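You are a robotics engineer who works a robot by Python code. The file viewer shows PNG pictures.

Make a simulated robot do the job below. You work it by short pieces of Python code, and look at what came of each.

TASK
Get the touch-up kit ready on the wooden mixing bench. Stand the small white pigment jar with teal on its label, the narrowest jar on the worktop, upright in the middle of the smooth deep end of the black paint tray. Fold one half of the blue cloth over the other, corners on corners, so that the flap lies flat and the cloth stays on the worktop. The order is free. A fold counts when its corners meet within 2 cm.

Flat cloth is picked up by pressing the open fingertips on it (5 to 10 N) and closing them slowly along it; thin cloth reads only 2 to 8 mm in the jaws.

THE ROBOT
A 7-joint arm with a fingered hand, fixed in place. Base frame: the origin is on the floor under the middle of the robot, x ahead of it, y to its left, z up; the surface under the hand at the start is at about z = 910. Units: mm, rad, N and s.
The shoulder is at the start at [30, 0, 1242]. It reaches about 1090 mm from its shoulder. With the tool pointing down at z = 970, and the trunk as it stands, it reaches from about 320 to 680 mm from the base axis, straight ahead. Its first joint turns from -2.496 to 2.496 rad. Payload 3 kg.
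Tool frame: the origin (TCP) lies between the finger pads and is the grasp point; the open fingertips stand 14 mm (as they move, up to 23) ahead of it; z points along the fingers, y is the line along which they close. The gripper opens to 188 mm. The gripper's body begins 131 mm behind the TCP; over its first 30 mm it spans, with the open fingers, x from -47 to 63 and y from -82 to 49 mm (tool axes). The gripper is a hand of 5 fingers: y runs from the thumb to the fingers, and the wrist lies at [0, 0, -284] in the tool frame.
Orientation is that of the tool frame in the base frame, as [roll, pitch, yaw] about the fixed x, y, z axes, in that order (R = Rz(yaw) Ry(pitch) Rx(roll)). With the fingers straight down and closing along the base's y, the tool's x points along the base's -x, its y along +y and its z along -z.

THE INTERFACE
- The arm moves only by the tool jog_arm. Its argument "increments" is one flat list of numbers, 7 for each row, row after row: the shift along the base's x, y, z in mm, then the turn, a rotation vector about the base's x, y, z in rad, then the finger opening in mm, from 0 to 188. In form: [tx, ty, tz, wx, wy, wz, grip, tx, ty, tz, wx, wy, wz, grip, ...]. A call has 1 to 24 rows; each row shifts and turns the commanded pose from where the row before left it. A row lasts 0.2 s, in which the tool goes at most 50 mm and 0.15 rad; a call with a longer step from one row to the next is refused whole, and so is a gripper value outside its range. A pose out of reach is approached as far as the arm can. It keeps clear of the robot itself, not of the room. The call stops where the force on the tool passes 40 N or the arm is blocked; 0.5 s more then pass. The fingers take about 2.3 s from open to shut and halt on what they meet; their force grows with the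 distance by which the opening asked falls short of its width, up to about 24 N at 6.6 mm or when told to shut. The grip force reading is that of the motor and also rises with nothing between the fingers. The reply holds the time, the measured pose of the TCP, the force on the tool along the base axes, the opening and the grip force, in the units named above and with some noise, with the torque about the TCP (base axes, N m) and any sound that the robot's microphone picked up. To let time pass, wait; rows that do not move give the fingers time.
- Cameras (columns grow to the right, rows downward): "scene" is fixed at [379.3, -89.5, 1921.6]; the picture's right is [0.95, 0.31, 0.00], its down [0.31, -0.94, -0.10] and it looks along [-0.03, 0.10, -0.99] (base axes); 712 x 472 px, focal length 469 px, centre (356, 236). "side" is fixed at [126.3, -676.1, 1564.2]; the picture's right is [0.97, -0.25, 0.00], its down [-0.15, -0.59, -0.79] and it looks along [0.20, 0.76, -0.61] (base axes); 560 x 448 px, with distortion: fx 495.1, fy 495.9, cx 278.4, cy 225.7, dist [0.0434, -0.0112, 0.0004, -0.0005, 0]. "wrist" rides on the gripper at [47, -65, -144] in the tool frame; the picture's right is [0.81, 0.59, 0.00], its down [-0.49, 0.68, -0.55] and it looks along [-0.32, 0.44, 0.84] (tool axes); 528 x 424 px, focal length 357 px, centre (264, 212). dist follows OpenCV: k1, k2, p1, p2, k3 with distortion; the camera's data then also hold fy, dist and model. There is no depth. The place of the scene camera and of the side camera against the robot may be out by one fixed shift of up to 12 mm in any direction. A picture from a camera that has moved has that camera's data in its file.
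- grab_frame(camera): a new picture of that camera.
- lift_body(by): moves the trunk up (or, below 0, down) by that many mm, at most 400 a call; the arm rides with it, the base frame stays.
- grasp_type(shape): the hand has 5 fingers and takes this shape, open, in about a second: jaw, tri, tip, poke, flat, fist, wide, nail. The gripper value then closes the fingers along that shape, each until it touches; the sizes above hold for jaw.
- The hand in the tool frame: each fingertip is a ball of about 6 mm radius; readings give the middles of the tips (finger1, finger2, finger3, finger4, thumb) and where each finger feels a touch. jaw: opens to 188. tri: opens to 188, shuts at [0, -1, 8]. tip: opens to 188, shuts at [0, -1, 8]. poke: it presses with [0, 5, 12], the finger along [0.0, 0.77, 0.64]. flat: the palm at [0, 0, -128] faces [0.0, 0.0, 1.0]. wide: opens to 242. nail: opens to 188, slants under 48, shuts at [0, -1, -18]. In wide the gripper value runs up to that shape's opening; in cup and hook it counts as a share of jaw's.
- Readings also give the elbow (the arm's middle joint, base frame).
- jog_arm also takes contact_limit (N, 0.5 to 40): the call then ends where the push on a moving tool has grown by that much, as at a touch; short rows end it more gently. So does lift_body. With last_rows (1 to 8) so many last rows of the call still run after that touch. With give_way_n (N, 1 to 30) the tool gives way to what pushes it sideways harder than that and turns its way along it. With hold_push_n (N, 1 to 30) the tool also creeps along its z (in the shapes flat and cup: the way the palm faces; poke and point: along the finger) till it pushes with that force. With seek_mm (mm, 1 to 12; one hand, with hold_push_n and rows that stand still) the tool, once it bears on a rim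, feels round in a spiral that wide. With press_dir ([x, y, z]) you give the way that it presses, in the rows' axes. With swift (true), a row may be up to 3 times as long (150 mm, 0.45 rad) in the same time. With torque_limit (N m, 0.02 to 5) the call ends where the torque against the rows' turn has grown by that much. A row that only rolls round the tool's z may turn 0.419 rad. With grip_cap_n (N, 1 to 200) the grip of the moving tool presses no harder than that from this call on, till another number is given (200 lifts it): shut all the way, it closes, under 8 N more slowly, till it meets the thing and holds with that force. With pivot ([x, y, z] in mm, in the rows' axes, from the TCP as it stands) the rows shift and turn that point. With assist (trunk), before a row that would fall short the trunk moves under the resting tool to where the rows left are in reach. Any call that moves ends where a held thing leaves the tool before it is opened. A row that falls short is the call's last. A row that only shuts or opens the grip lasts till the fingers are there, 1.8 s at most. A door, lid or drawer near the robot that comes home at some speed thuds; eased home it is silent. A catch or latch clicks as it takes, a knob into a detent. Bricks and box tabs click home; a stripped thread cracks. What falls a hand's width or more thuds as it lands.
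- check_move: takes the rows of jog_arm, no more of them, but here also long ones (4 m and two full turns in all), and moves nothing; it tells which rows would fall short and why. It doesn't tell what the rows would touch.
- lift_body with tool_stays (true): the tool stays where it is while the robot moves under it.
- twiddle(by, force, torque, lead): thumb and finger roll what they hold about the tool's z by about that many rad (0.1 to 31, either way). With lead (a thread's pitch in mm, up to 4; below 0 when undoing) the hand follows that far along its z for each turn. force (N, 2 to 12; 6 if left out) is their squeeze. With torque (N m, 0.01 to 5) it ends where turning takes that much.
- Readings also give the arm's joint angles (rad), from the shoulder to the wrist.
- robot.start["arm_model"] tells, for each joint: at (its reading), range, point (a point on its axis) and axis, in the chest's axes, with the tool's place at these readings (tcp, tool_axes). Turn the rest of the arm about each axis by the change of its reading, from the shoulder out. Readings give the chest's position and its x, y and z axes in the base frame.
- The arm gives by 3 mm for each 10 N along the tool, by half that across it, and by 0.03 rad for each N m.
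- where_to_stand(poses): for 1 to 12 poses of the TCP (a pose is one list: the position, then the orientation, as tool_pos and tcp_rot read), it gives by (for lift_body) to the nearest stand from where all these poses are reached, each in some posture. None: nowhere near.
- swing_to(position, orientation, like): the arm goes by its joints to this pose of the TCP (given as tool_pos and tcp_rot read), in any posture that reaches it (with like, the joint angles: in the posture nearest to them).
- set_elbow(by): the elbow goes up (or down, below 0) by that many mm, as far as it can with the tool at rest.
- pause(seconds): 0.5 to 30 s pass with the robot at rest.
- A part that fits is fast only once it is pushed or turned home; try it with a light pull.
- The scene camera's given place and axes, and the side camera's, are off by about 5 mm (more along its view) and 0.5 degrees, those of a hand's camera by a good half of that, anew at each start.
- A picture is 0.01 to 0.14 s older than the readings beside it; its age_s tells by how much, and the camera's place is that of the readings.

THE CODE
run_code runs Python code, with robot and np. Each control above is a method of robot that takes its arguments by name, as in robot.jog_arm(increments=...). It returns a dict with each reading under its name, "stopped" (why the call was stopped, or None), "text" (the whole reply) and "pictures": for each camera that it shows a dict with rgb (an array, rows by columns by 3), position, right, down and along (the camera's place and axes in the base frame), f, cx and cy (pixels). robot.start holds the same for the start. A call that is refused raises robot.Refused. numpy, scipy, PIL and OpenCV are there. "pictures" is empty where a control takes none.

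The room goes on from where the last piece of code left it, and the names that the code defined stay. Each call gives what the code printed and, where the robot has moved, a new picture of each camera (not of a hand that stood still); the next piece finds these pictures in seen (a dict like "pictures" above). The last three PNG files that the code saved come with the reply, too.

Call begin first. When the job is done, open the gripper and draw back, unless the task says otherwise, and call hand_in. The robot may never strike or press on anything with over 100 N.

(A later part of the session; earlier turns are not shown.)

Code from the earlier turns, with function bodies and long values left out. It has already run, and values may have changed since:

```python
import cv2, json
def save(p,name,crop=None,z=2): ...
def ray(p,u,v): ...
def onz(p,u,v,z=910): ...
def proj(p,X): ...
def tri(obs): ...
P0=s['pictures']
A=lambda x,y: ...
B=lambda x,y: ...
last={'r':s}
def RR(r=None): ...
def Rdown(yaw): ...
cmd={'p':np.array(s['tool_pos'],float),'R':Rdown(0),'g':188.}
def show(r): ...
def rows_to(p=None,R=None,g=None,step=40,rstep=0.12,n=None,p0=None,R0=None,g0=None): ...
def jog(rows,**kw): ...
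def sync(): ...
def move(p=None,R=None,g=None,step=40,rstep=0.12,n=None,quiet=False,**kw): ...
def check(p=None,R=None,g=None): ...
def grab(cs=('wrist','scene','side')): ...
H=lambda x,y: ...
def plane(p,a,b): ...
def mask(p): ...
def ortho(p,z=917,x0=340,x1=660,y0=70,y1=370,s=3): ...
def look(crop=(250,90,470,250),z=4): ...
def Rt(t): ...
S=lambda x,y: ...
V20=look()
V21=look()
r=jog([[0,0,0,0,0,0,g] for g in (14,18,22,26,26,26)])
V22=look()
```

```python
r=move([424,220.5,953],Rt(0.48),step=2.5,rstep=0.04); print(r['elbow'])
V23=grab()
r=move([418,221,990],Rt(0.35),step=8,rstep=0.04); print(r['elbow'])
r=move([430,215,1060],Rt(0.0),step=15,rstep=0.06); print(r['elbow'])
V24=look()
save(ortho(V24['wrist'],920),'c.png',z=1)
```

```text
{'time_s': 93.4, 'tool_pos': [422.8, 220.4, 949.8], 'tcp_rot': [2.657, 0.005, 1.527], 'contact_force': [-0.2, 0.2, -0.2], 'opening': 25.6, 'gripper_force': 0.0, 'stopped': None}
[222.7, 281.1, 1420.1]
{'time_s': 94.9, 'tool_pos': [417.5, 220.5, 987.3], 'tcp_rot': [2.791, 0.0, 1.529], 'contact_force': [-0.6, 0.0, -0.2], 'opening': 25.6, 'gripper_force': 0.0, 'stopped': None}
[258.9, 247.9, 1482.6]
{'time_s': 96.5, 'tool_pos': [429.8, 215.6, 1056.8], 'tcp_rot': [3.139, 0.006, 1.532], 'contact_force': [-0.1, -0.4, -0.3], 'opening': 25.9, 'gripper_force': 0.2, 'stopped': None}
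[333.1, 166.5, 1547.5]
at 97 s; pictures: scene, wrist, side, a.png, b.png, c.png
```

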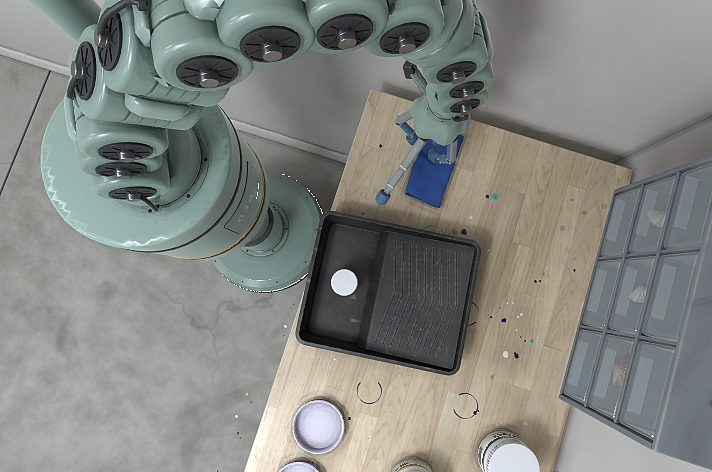

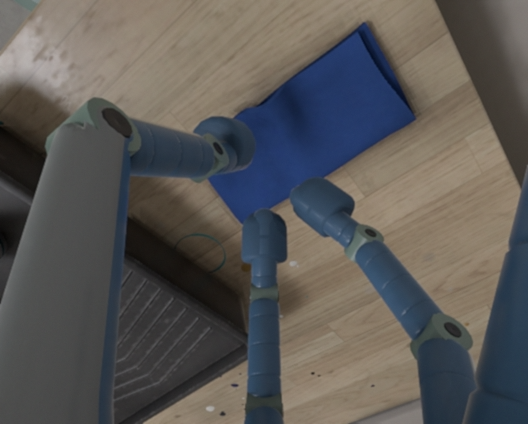

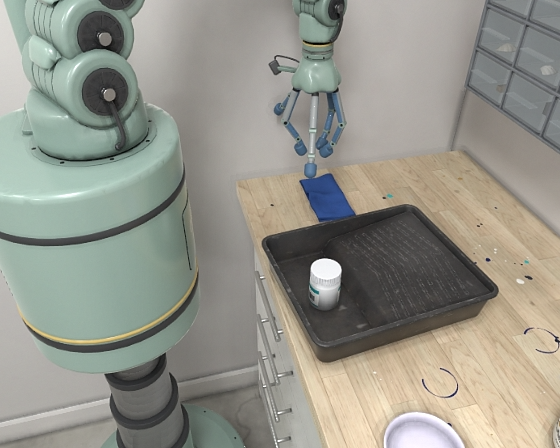

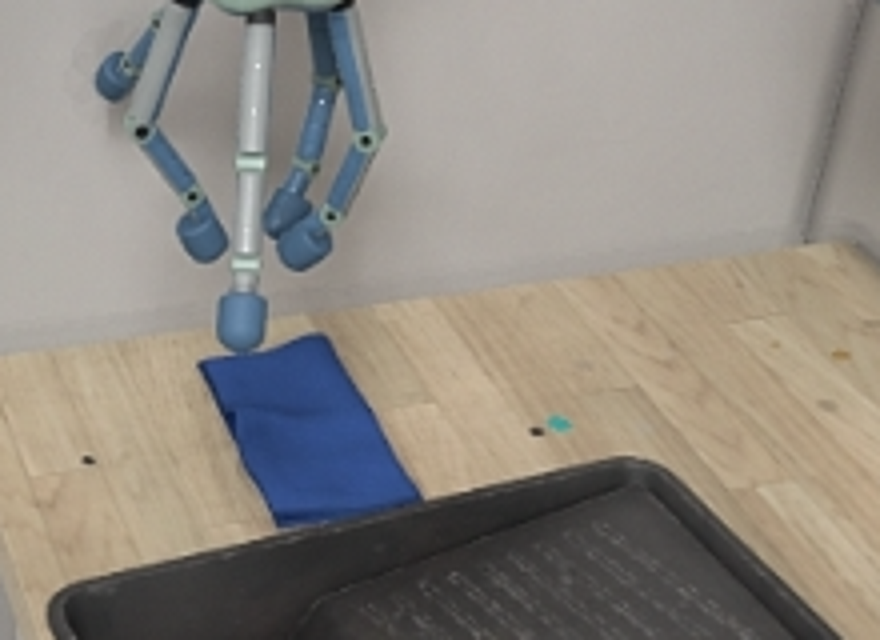

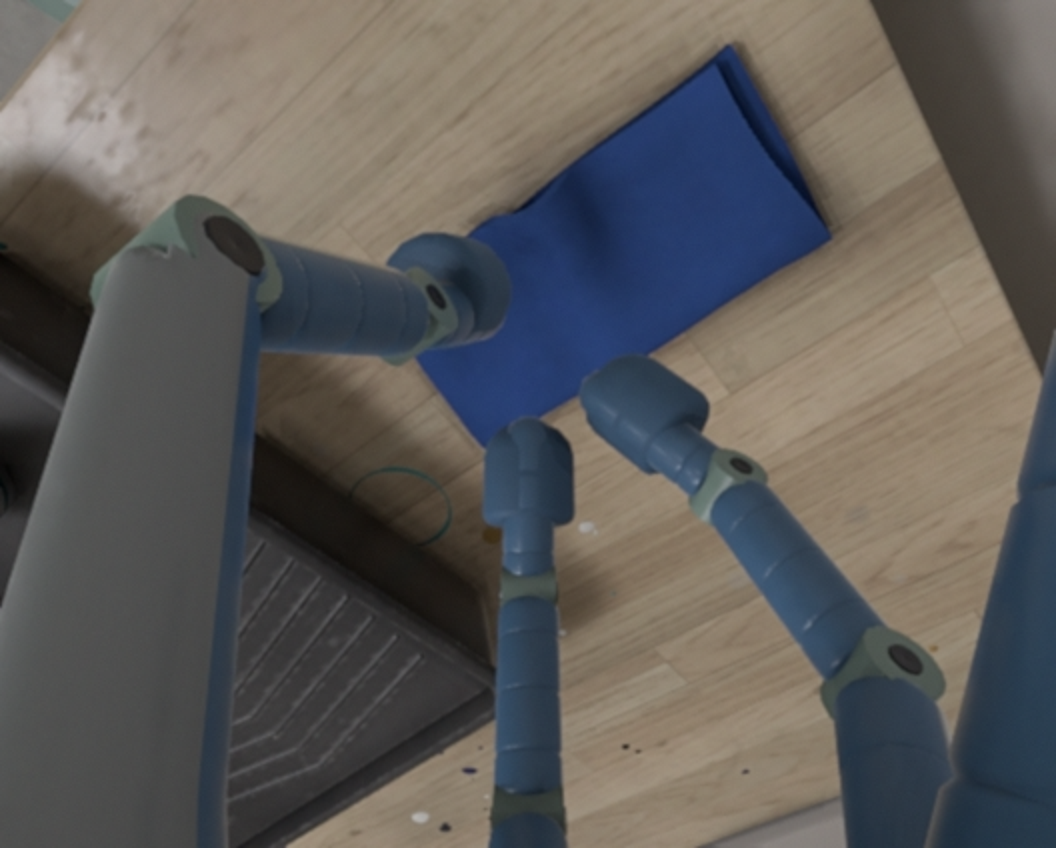

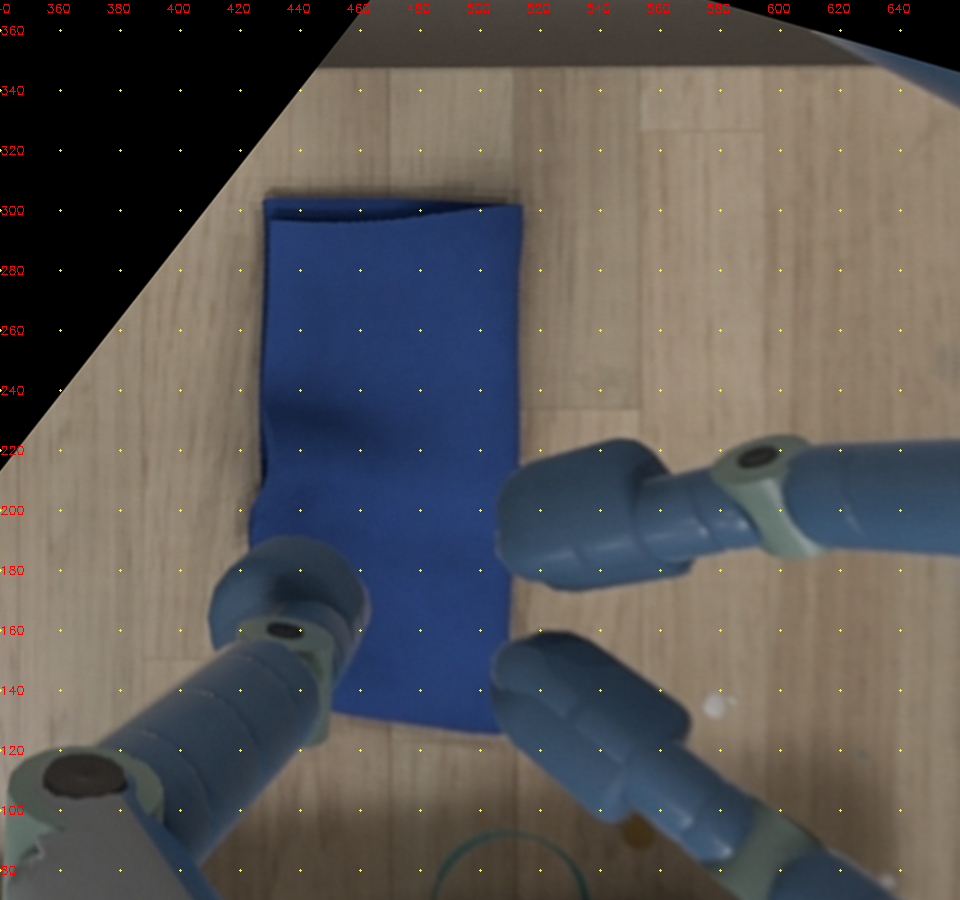

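```python
r=move([450,190,1080],Rdown(-0.94))
r=robot.grasp_type(shape='jaw'); last['r']=r; cmd['g']=188
r=move([420,215,1010],Rdown(-0.94),step=20); V25=grab()
r=move([470,170,1040],Rdown(0.6),step=20); V26=grab()
save(V25['wrist'],'a.png');save(V26['wrist'],'b.png')
save(np.hstack([ortho(V25['wrist'],920,390,550,100,340,4),ortho(V26['wrist'],920,390,550,100,340,4)]),'c.png',z=1)
```

```text
{'time_s': 98.2, 'tool_pos': [448.6, 189.7, 1076.3], 'tcp_rot': [-3.141, 0.006, 2.199], 'contact_force': [-0.7, -0.3, -0.6], 'opening': 25.9, 'gripper_force': 0.0, 'stopped': None}
{'time_s': 100.8, 'tool_pos': [420.4, 214.6, 1004.7], 'tcp_rot': [-3.141, 0.006, 2.199], 'contact_force': [-0.3, -0.3, -0.2], 'opening': 187.3, 'gripper_force': 0.1, 'stopped': None}
{'time_s': 103.8, 'tool_pos': [470.4, 168.7, 1036.7], 'tcp_rot': [3.142, 0.003, -2.544], 'contact_force': [-0.3, -0.5, 0.2], 'opening': 187.3, 'gripper_force': 0.1, 'stopped': None}
at 104 s; pictures: scene, wrist, side, a.png, b.png, c.png
```

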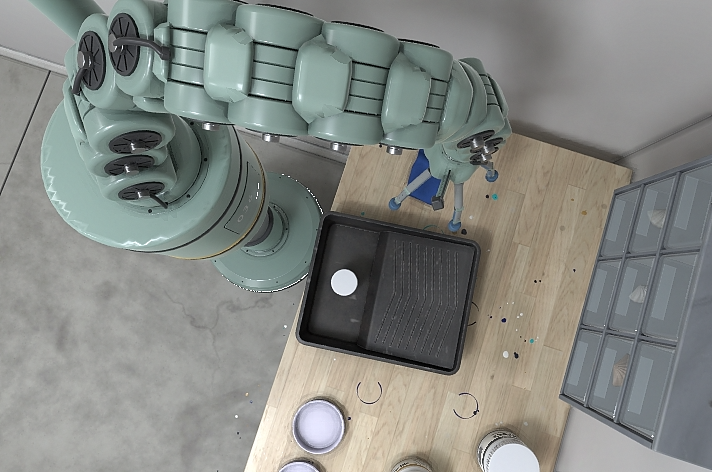

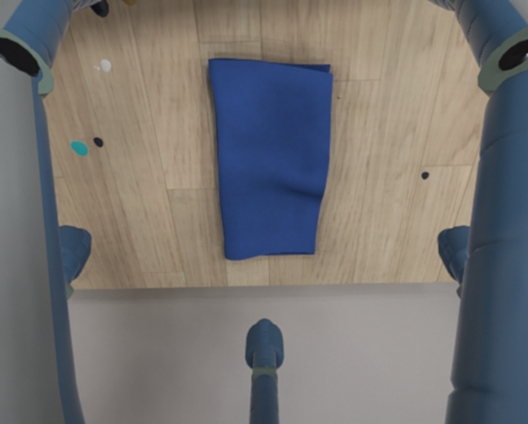

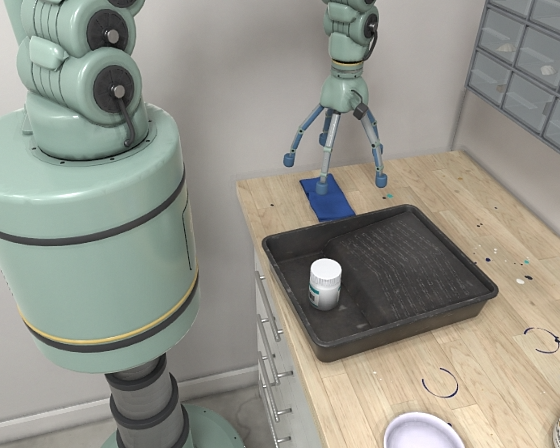

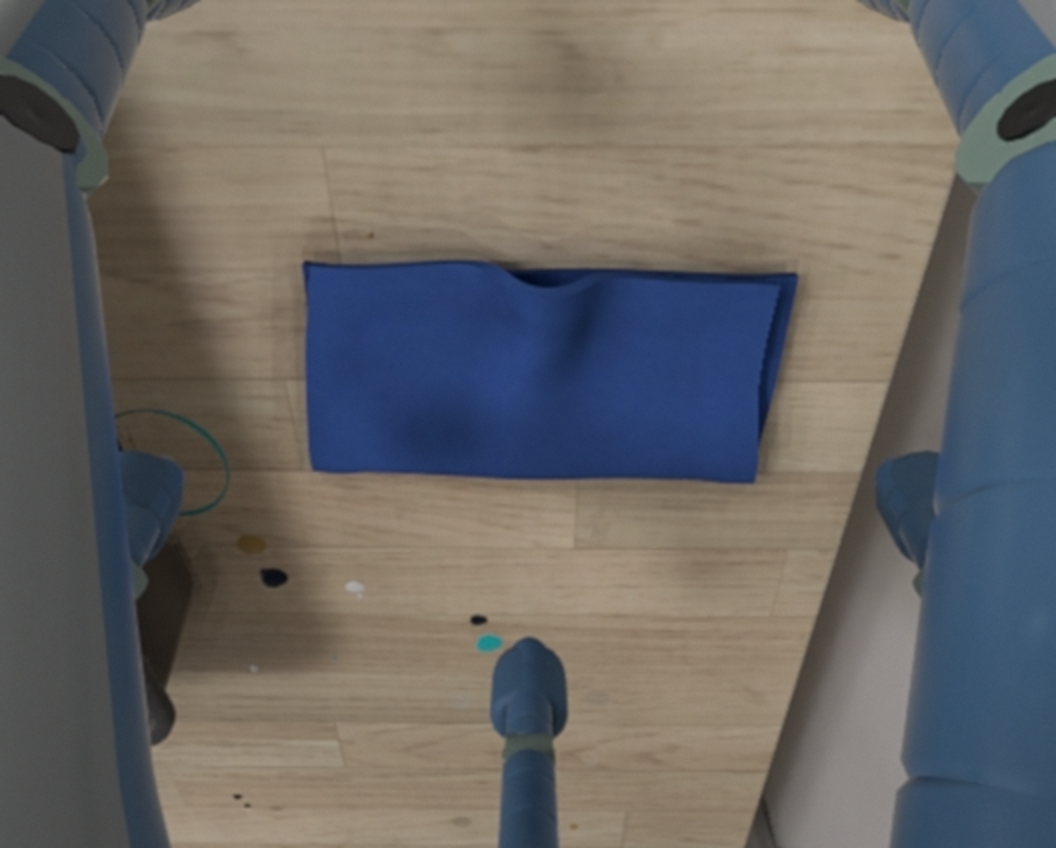

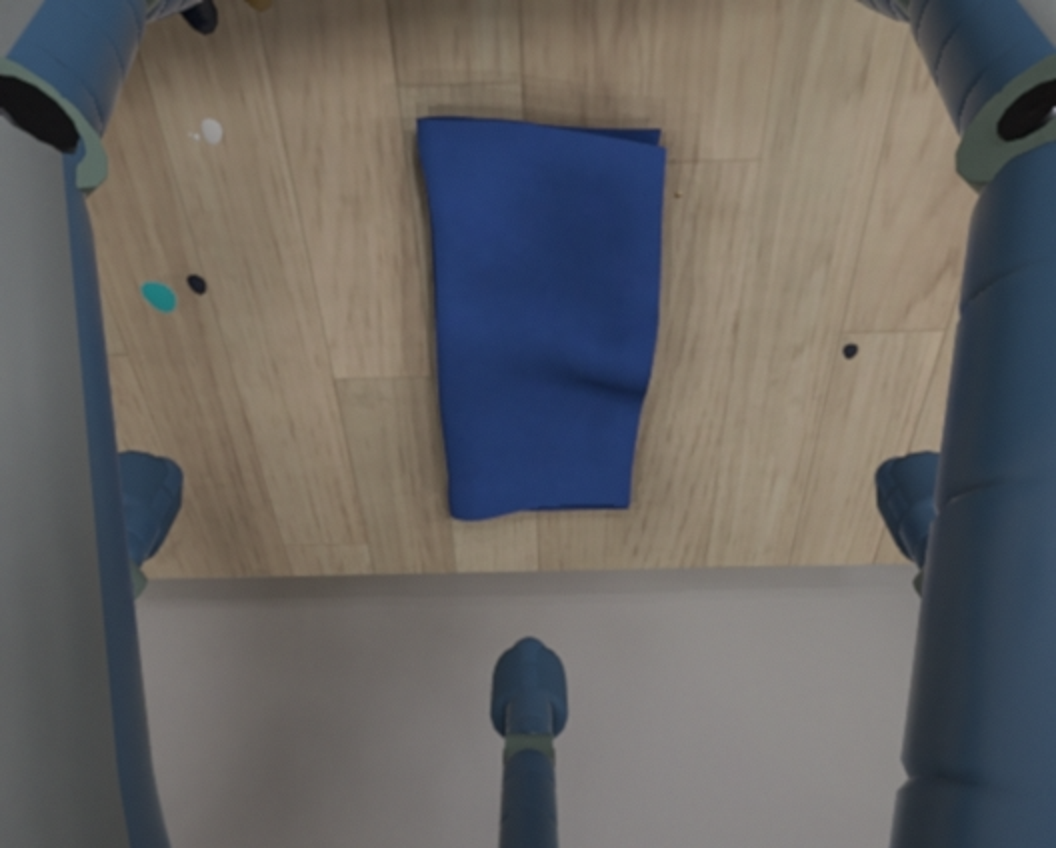

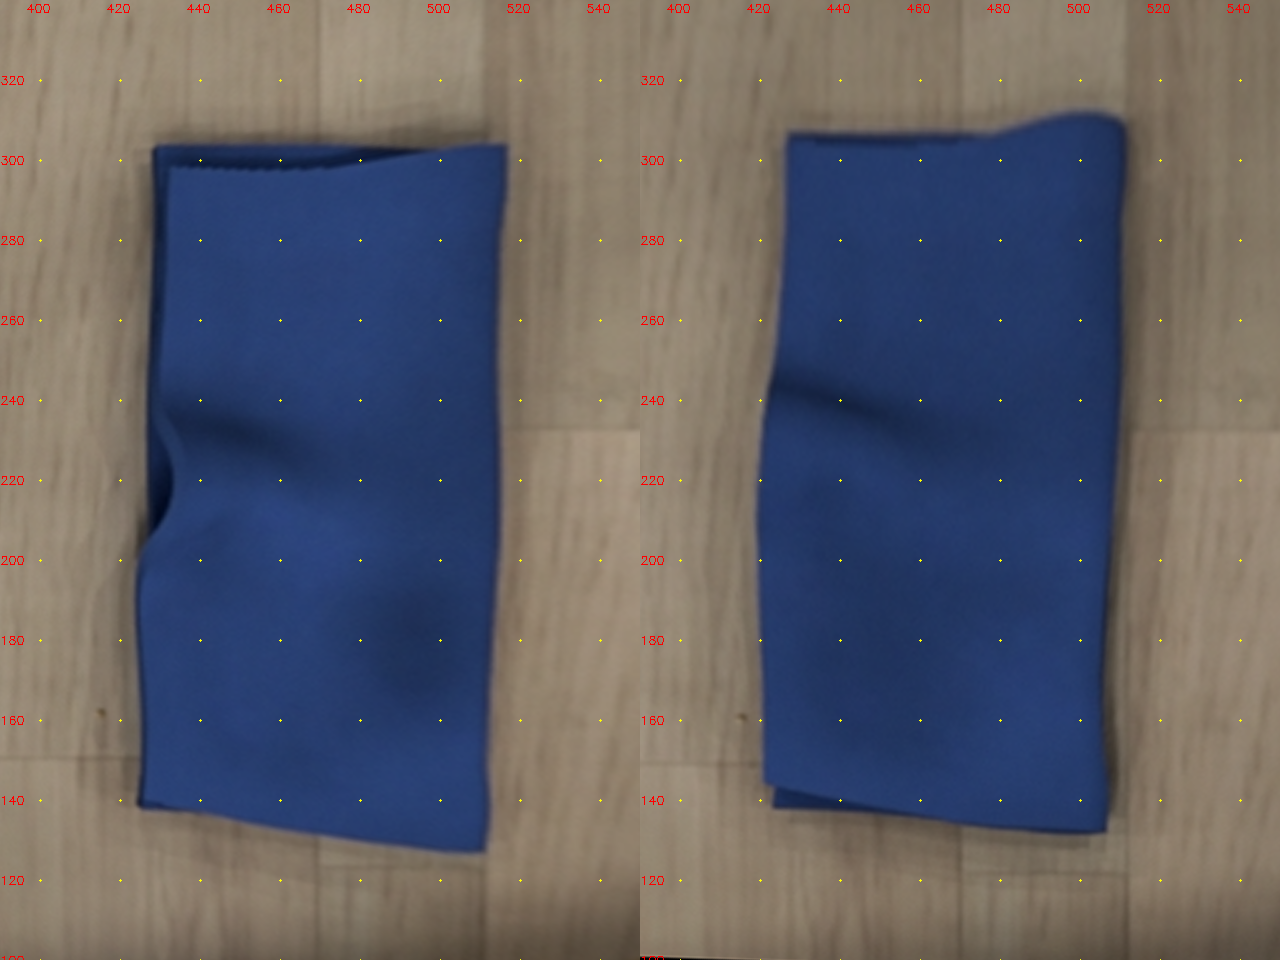

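```python
r=move([438,222,1030],Rdown(-0.94),g=14,step=20)
r=jog([[0,0,0,0,0,0,14]]*2); show(r)
r=move([438,222,965],step=12)
V27=grab()
r=move([438,222,926],step=2,contact_limit=3)
V28=look()
save(V27['wrist'],'c.png')
```

```text
{'time_s': 106.9, 'tool_pos': [436.5, 220.3, 1025.3], 'tcp_rot': [3.139, 0.005, 2.198], 'contact_force': [0.9, -0.2, 0.0], 'opening': 15.5, 'gripper_force': 0.0, 'stopped': None}
{'time_s': 107.6, 'tool_pos': [436.5, 220.3, 1025.3], 'tcp_rot': [3.14, 0.005, 2.2], 'contact_force': [-0.2, 0.1, 0.3], 'opening': 12.3, 'gripper_force': 0.0, 'stopped': None}
{'time_s': 109.3, 'tool_pos': [436.0, 221.6, 961.3], 'tcp_rot': [3.14, 0.005, 2.2], 'contact_force': [0.3, -0.1, 0.1], 'opening': 12.4, 'gripper_force': 0.1, 'stopped': None}
NOT THERE time_s: 113.5
tool_pos: [436.3, 221.4, 931.2]
tcp_rot: [3.14, 0.005, 2.2]
contact_force: [0.4, -0.2, 1.3]
ft_torque: [0.0, -0.01, 0.02]
opening: 13.7
gripper_force: 0.0
shape: jaw
fingertips: [[12.2, -4.6, 8.2], [8.1, 10.7, 6.8], [-7.4, 10.7, 7.1], [-13.3, -4.1, 7.5], [-0.6, -13.3, 7.9]]
joint angles: [-0.59, 0.375, 0.098, 0.398, -0.218, 0.14, -0.017]
elbow: [374.4, 181.9, 1438.8]
joints allow a turn about the tool's z of: [3.316, -3.142]
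trunk travel left (down, up): [-346.0, 144.0]
chest position: [0.6, 0.4, 1323.4]
chest axes: [[1.0, 0.0, 0.0001], [0.0, 1.0, 0.0001], [-0.0001, -0.0001, 1.0]]
stopped in row 18: the force on the tool changed by as much as was asked; the commanded pose now lies on the row's line, as far along as the tool got
{'time_s': 113.5, 'tool_pos': [436.3, 221.4, 931.2], 'tcp_rot': [3.14, 0.005, 2.2], 'contact_force': [0.4, -0.2, 1.3], 'opening': 13.7, 'gripper_force': 0.0, 'stopped': "stopped in row 18: the force on the tool changed by as much as was asked; the commanded pose now lies on the row's line, as far along as the tool got"}
at 113 s; pictures: scene, wrist, side, a.png, b.png, c.png
```

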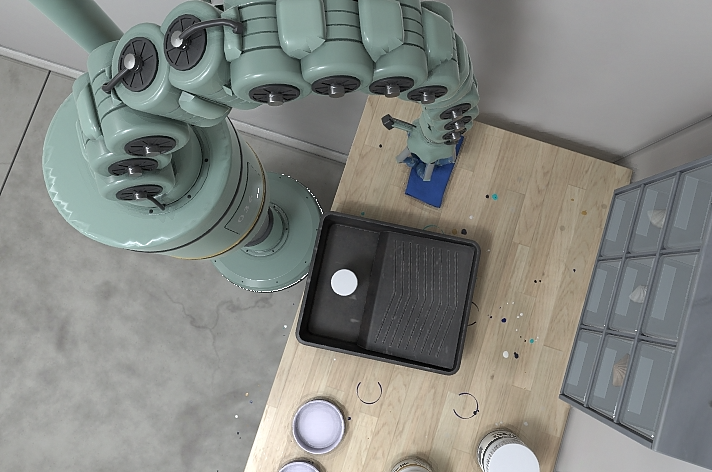

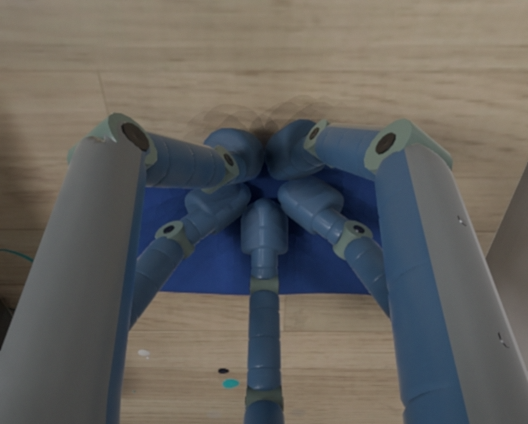

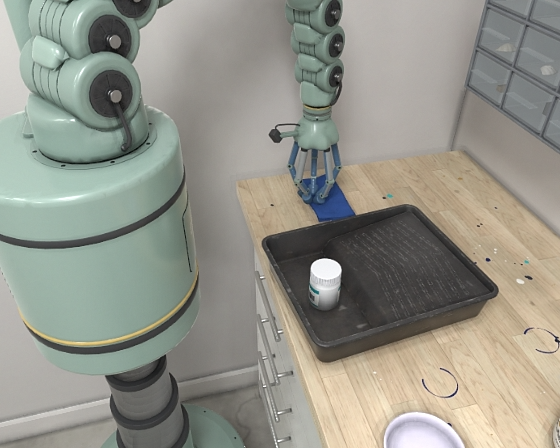

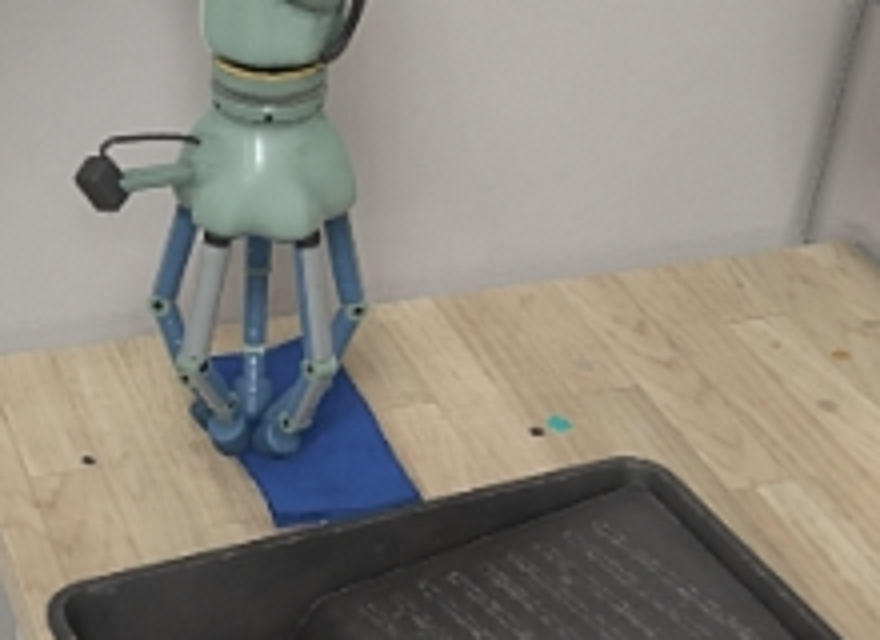

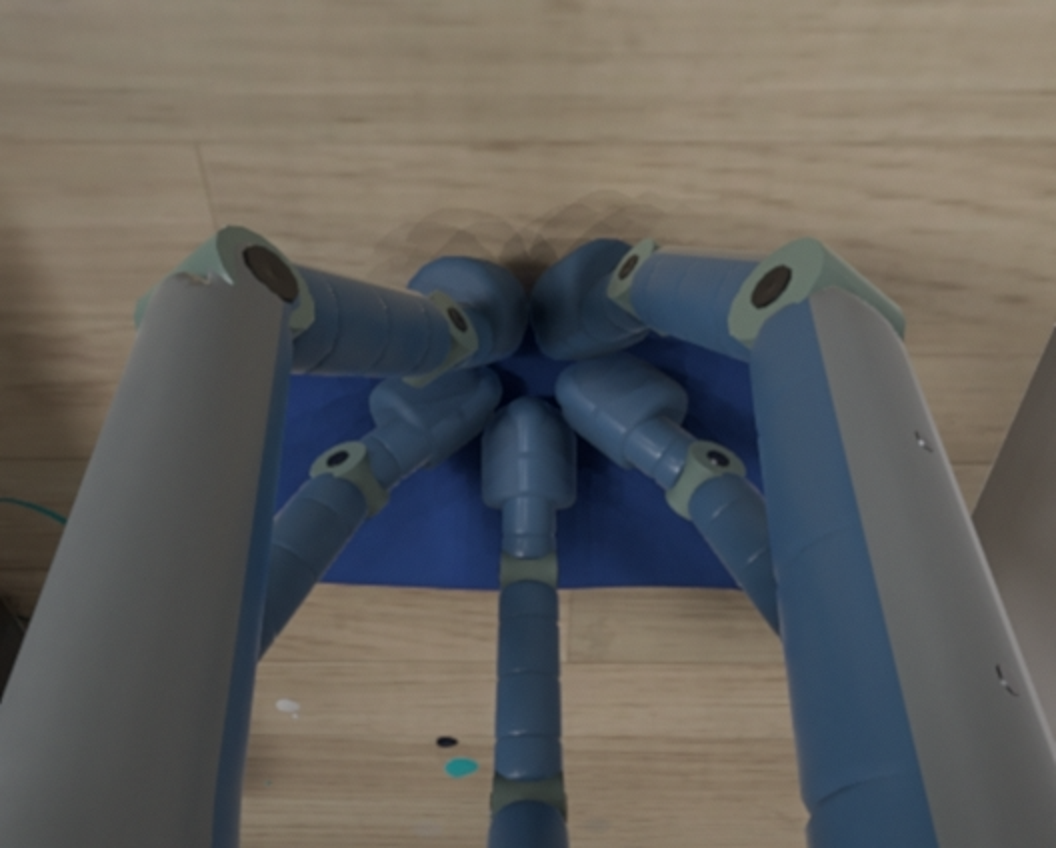

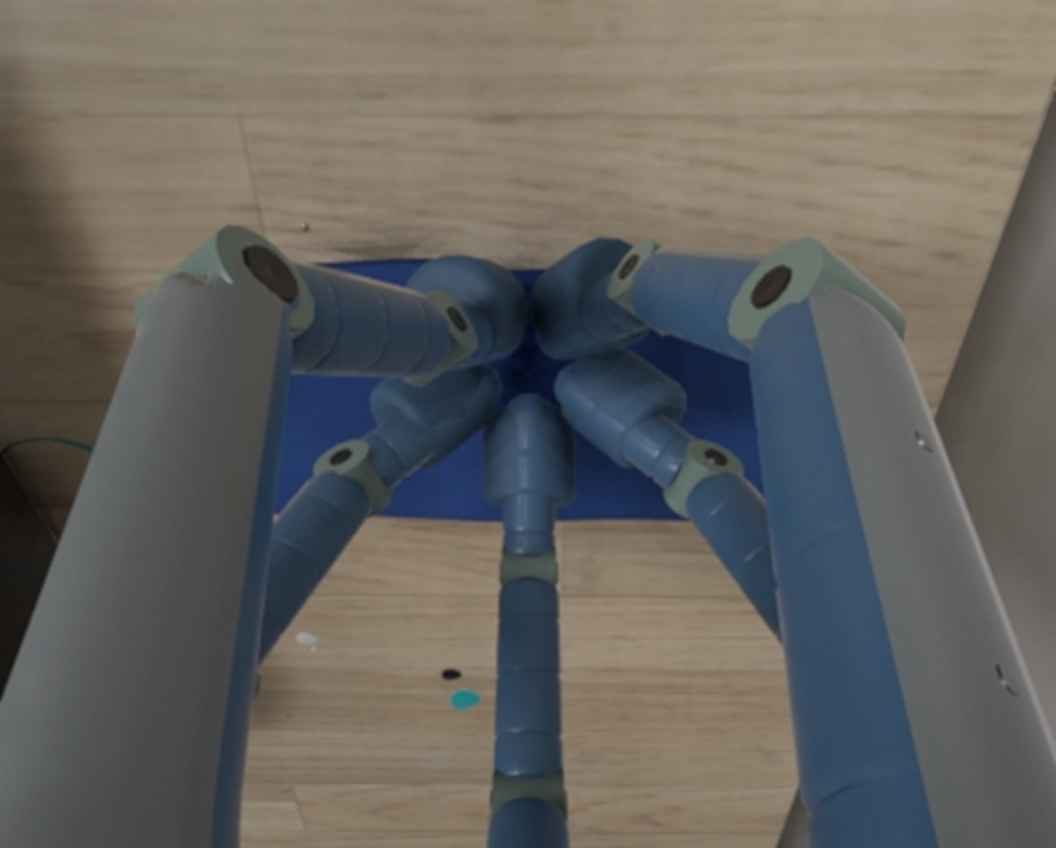

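```python
r=move(cmd['p']+[0,0,20],step=4)
r=move([436,221,1010],Rdown(-0.94),step=15)
r=move([420,215,1010],g=188,n=4); r=jog([[0,0,0,0,0,0,188]]*2); V29=grab()
r=move([470,170,1040],Rdown(0.6),step=20); V30=grab()
save(V29['wrist'],'a.png');save(V30['side'],'b.png',(270,150,400,240),7)
save(np.hstack([ortho(V29['wrist'],920,390,550,100,340,4),ortho(V30['wrist'],920,390,550,100,340,4)]),'c.png',z=1)
```

```text
{'time_s': 114.9, 'tool_pos': [436.9, 221.1, 950.4], 'tcp_rot': [3.138, 0.005, 2.2], 'contact_force': [-1.2, -0.1, 0.3], 'opening': 13.2, 'gripper_force': 0.1, 'stopped': None}
{'time_s': 116.2, 'tool_pos': [436.3, 221.0, 1008.9], 'tcp_rot': [-3.136, 0.004, 2.201], 'contact_force': [-0.7, 0.0, 0.3], 'opening': 13.2, 'gripper_force': 0.1, 'stopped': None}
{'time_s': 117.5, 'tool_pos': [420.4, 216.1, 1008.8], 'tcp_rot': [-3.136, 0.004, 2.201], 'contact_force': [-0.5, 0.0, 0.7], 'opening': 119.6, 'gripper_force': 0.1, 'stopped': None}
{'time_s': 121.6, 'tool_pos': [469.1, 169.0, 1039.7], 'tcp_rot': [-3.137, -0.001, -2.542], 'contact_force': [0.5, 0.0, -0.3], 'opening': 187.5, 'gripper_force': 0.1, 'stopped': None}
at 122 s; pictures: scene, wrist, side, a.png, b.png, c.png
```

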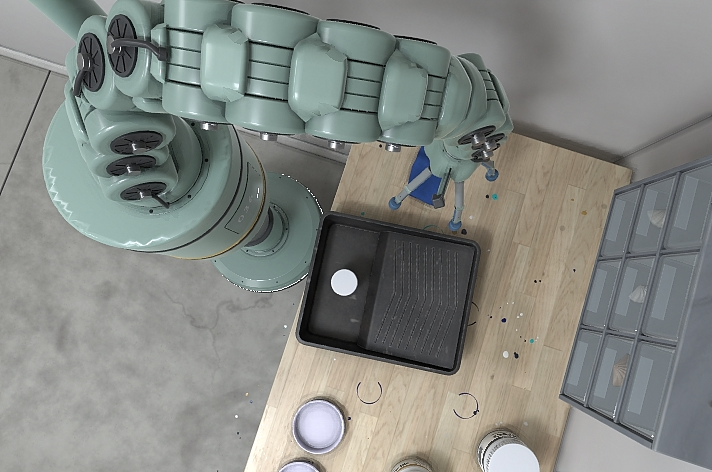

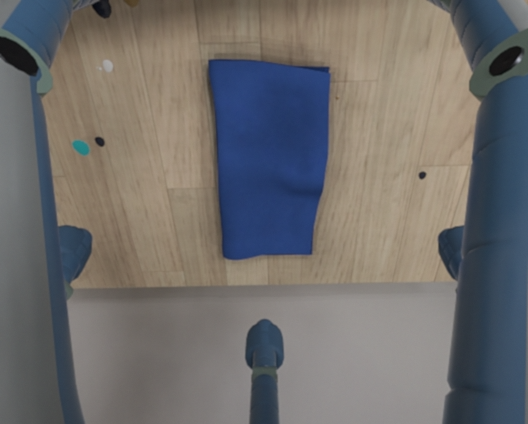

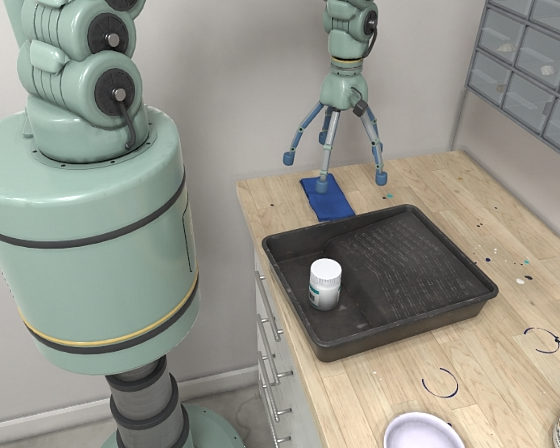

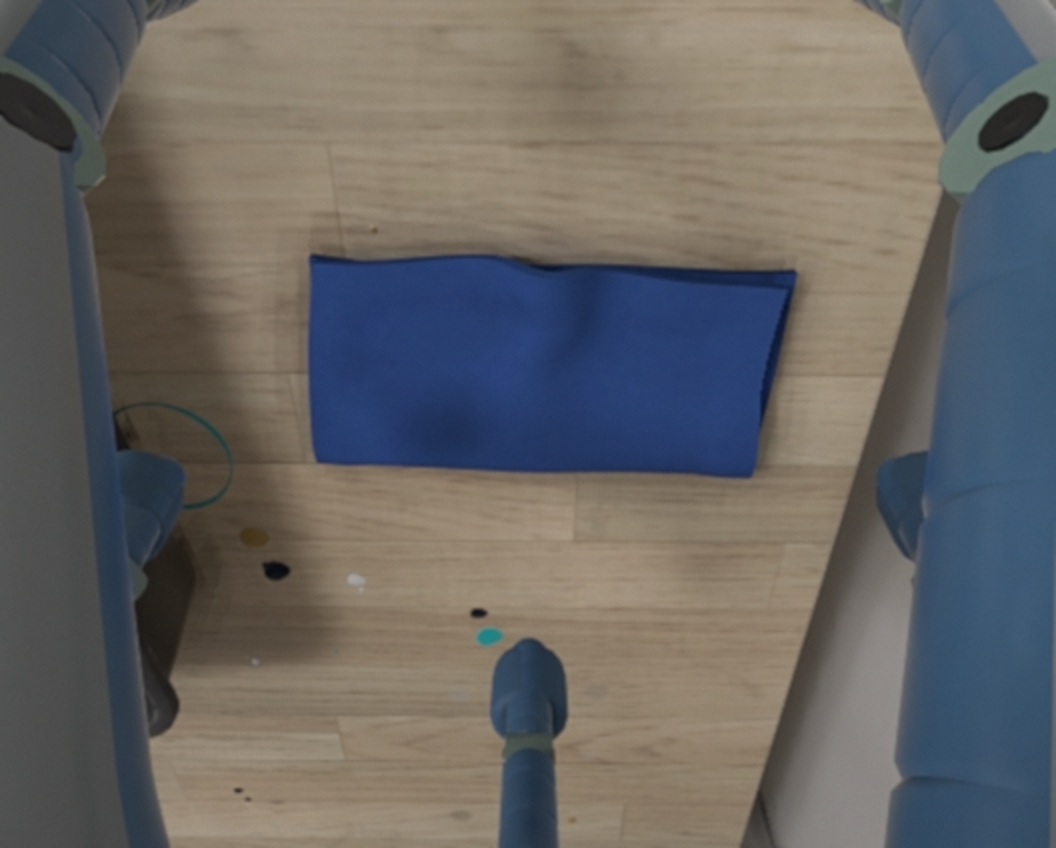

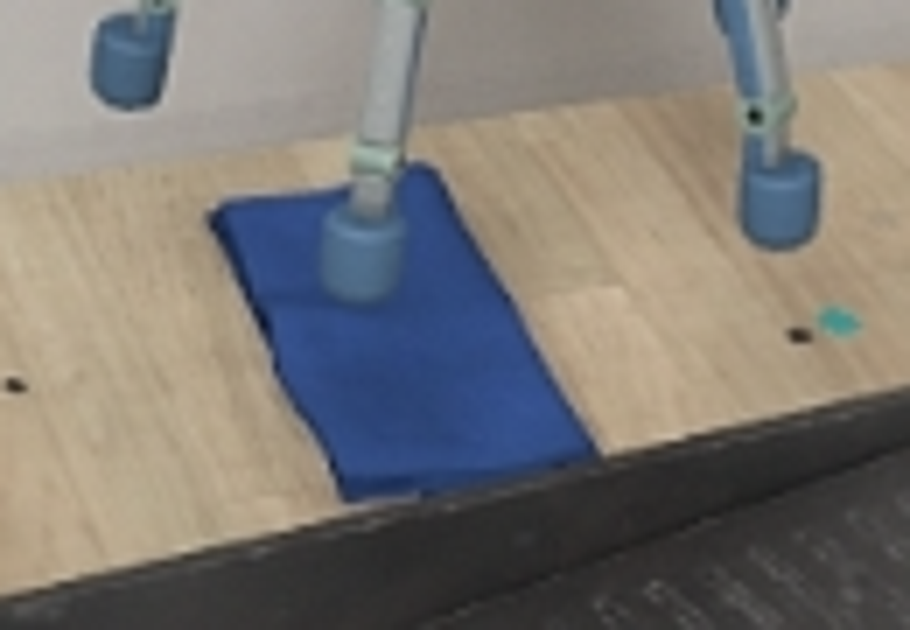

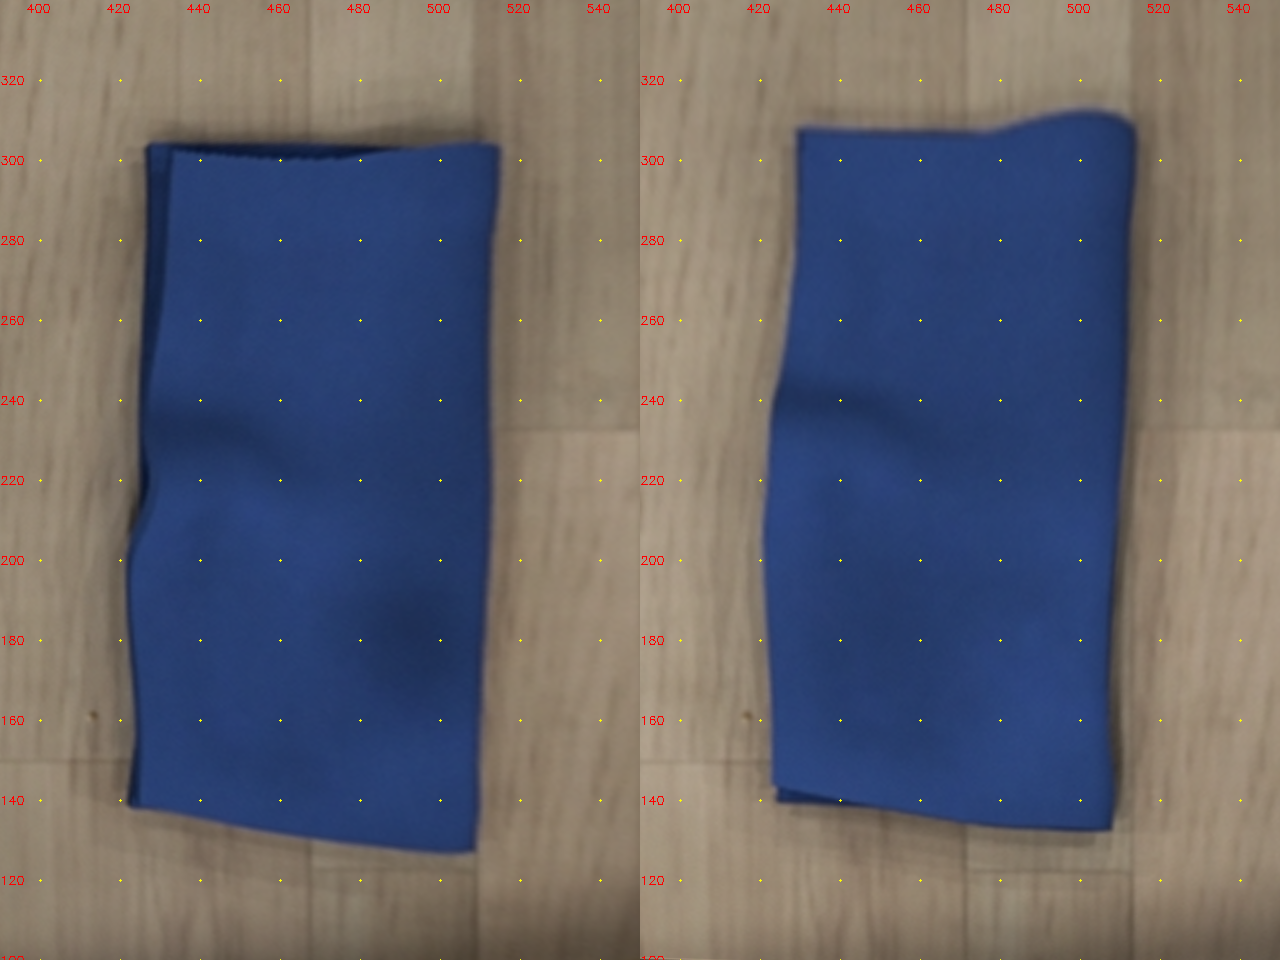

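```python
r=move([442,223,1020],Rdown(-0.94),g=12,step=20)
r=jog([[0,0,0,0,0,0,12]]*2)
r=move([442,223,955],step=12)
r=move([442,223,924],step=2,contact_limit=3,quiet=True)
r=jog([[0,0,0,0,0,0,g] for g in (12,12,12,16,19.5,19.5)],hold_push_n=3); show(r); cmd['g']=19.5; sync()
r=move(cmd['p']+[0,0,20],step=4)
r=move([436,221,1010],Rdown(-0.94),step=15)
r=move([420,215,1010],g=188,n=4); r=jog([[0,0,0,0,0,0,188]]*2); V31=grab()
r=move([470,170,1040],Rdown(0.6),step=20); V32=grab()
save(V31['wrist'],'a.png')
save(np.hstack([ortho(V31['wrist'],920,390,550,100,340,4),ortho(V32['wrist'],920,390,550,100,340,4)]),'c.png',z=1)
```

```text
{'time_s': 124.7, 'tool_pos': [441.7, 221.9, 1020.6], 'tcp_rot': [3.141, -0.004, 2.198], 'contact_force': [-0.5, 0.2, 0.8], 'opening': 13.5, 'gripper_force': 0.1, 'stopped': None}
{'time_s': 126.9, 'tool_pos': [440.5, 222.2, 954.7], 'tcp_rot': [3.141, -0.005, 2.199], 'contact_force': [0.6, -0.7, -0.3], 'opening': 12.1, 'gripper_force': 0.0, 'stopped': None}
NOT THERE time_s: 130.4
tool_pos: [440.2, 223.7, 931.0]
tcp_rot: [3.14, -0.003, 2.203]
contact_force: [-0.1, -1.0, 2.5]
ft_torque: [0.0, 0.03, -0.01]
opening: 12.1
gripper_force: 0.1
shape: jaw
fingertips: [[10.9, -4.4, 6.3], [6.8, 10.4, 7.0], [-7.3, 10.0, 8.3], [-12.4, -4.1, 7.8], [0.4, -12.0, 8.2]]
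joint angles: [-0.597, 0.38, 0.11, 0.389, -0.202, 0.148, -0.051]
elbow: [378.3, 177.7, 1437.5]
joints allow a turn about the tool's z of: [3.316, -2.967]
trunk travel left (down, up): [-346.0, 144.0]
chest position: [0.6, 0.4, 1323.4]
chest axes: [[1.0, 0.0, 0.0001], [0.0, 1.0, 0.0001], [-0.0001, -0.0001, 1.0]]
stopped in row 15: the force on the tool changed by as much as was asked; the commanded pose now lies on the row's line, as far along as the tool got
{'time_s': 132.1, 'tool_pos': [440.0, 223.6, 930.9], 'tcp_rot': [3.14, -0.003, 2.203], 'contact_force': [-1.2, 0.0, 1.9], 'opening': 21.3, 'gripper_force': 0.0, 'stopped': None}
{'time_s': 133.5, 'tool_pos': [441.1, 223.2, 950.7], 'tcp_rot': [3.138, -0.003, 2.203], 'contact_force': [-0.6, 0.6, -0.2], 'opening': 18.2, 'gripper_force': 0.1, 'stopped': None}
{'time_s': 135.3, 'tool_pos': [436.6, 220.0, 1010.3], 'tcp_rot': [-3.134, 0.002, 2.202], 'contact_force': [-0.3, 0.8, 0.0], 'opening': 18.2, 'gripper_force': 0.1, 'stopped': None}
{'time_s': 137.4, 'tool_pos': [420.9, 215.2, 1008.6], 'tcp_rot': [-3.136, 0.002, 2.202], 'contact_force': [-0.1, -0.7, 0.2], 'opening': 186.1, 'gripper_force': 0.1, 'stopped': None}
{'time_s': 141.0, 'tool_pos': [468.7, 169.3, 1037.1], 'tcp_rot': [-3.14, 0.002, -2.543], 'contact_force': [0.2, 0.1, 0.1], 'opening': 186.5, 'gripper_force': 0.1, 'stopped': None}
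at 141 s; pictures: scene, wrist, side, a.png, c.png
```

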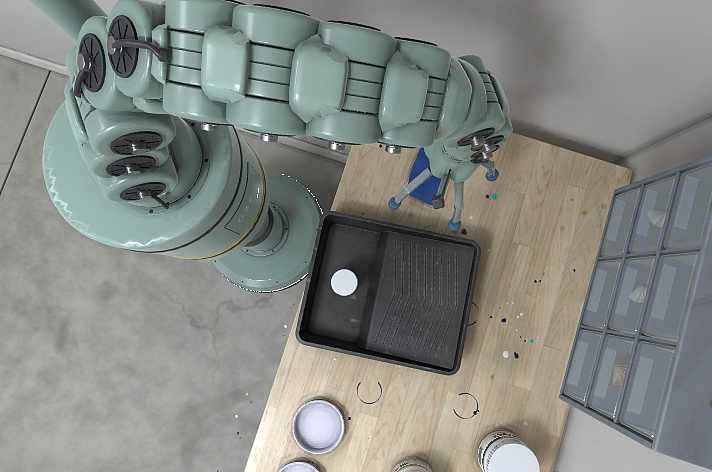

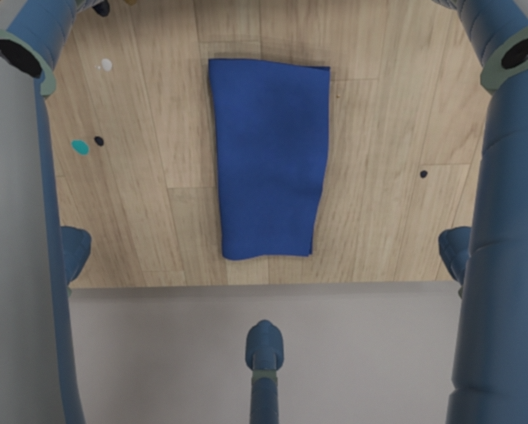

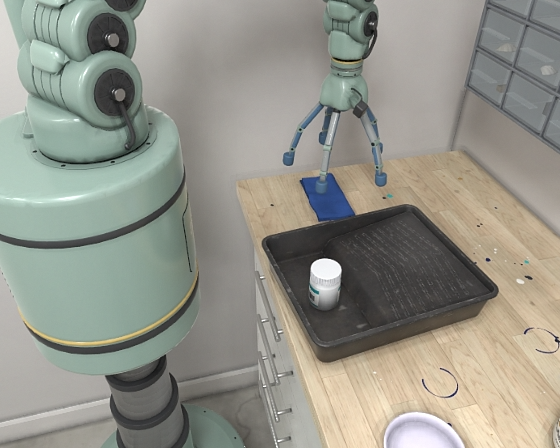

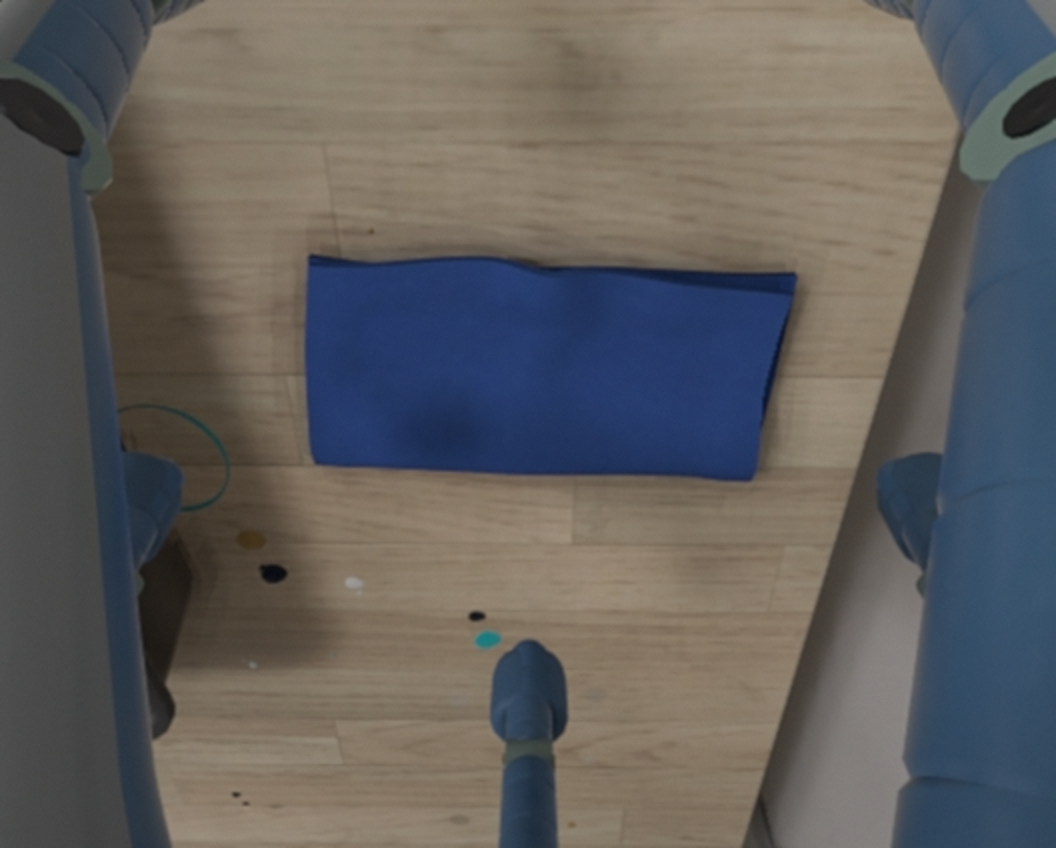

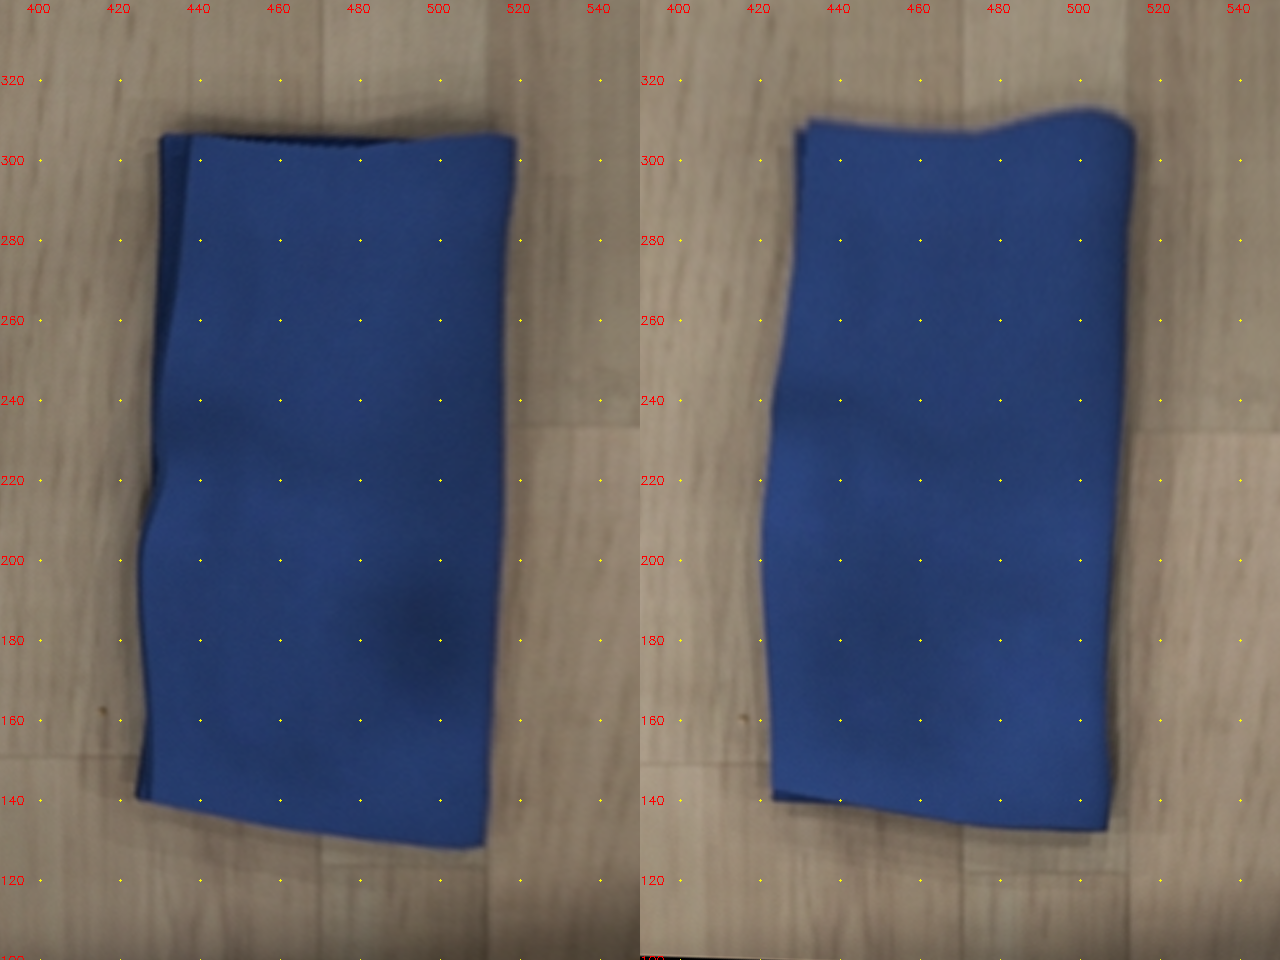

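```python
r=move([450,150,1180],Rdown(0),step=30)
r=move([380,-80,1200],Rdown(-0.83),step=35); V33=grab()
r=move([430,-230,1230],Rdown(-0.83),step=35)
r=robot.pause(seconds=3); V34=grab()
w=V33['wrist']; im=w['rgb'].astype(int)
m=(im.min(2)>175).astype(np.uint8); n,lab,st,ce=cv2.connectedComponentsWithStats(m); i=1+np.argmax(st[1:,4])
print('jar lid',ce[i],onz(w,*ce[i],994.5))
save(V33['wrist'],'a.png')
save(np.hstack([P0['scene']['rgb'][60:,230:660],V34['scene']['rgb'][60:,230:660]]),'b.png',z=1.7)
```

```text
{'time_s': 142.7, 'tool_pos': [449.5, 150.3, 1178.4], 'tcp_rot': [-3.138, 0.001, 3.139], 'contact_force': [0.4, -0.1, 0.7], 'opening': 186.6, 'gripper_force': 0.3, 'stopped': None}
{'time_s': 144.6, 'tool_pos': [380.2, -79.4, 1199.9], 'tcp_rot': [3.14, 0.003, 2.307], 'contact_force': [-0.3, 0.3, 0.2], 'opening': 186.6, 'gripper_force': 0.0, 'stopped': None}
{'time_s': 146.1, 'tool_pos': [430.0, -230.9, 1229.6], 'tcp_rot': [3.14, 0.001, 2.311], 'contact_force': [0.0, -0.2, -0.4], 'opening': 186.6, 'gripper_force': 0.0, 'stopped': None}
jar lid [257.3  54.4] [358.3 -89.4 994.5]
at 149 s; pictures: scene, wrist, side, a.png, b.png
```

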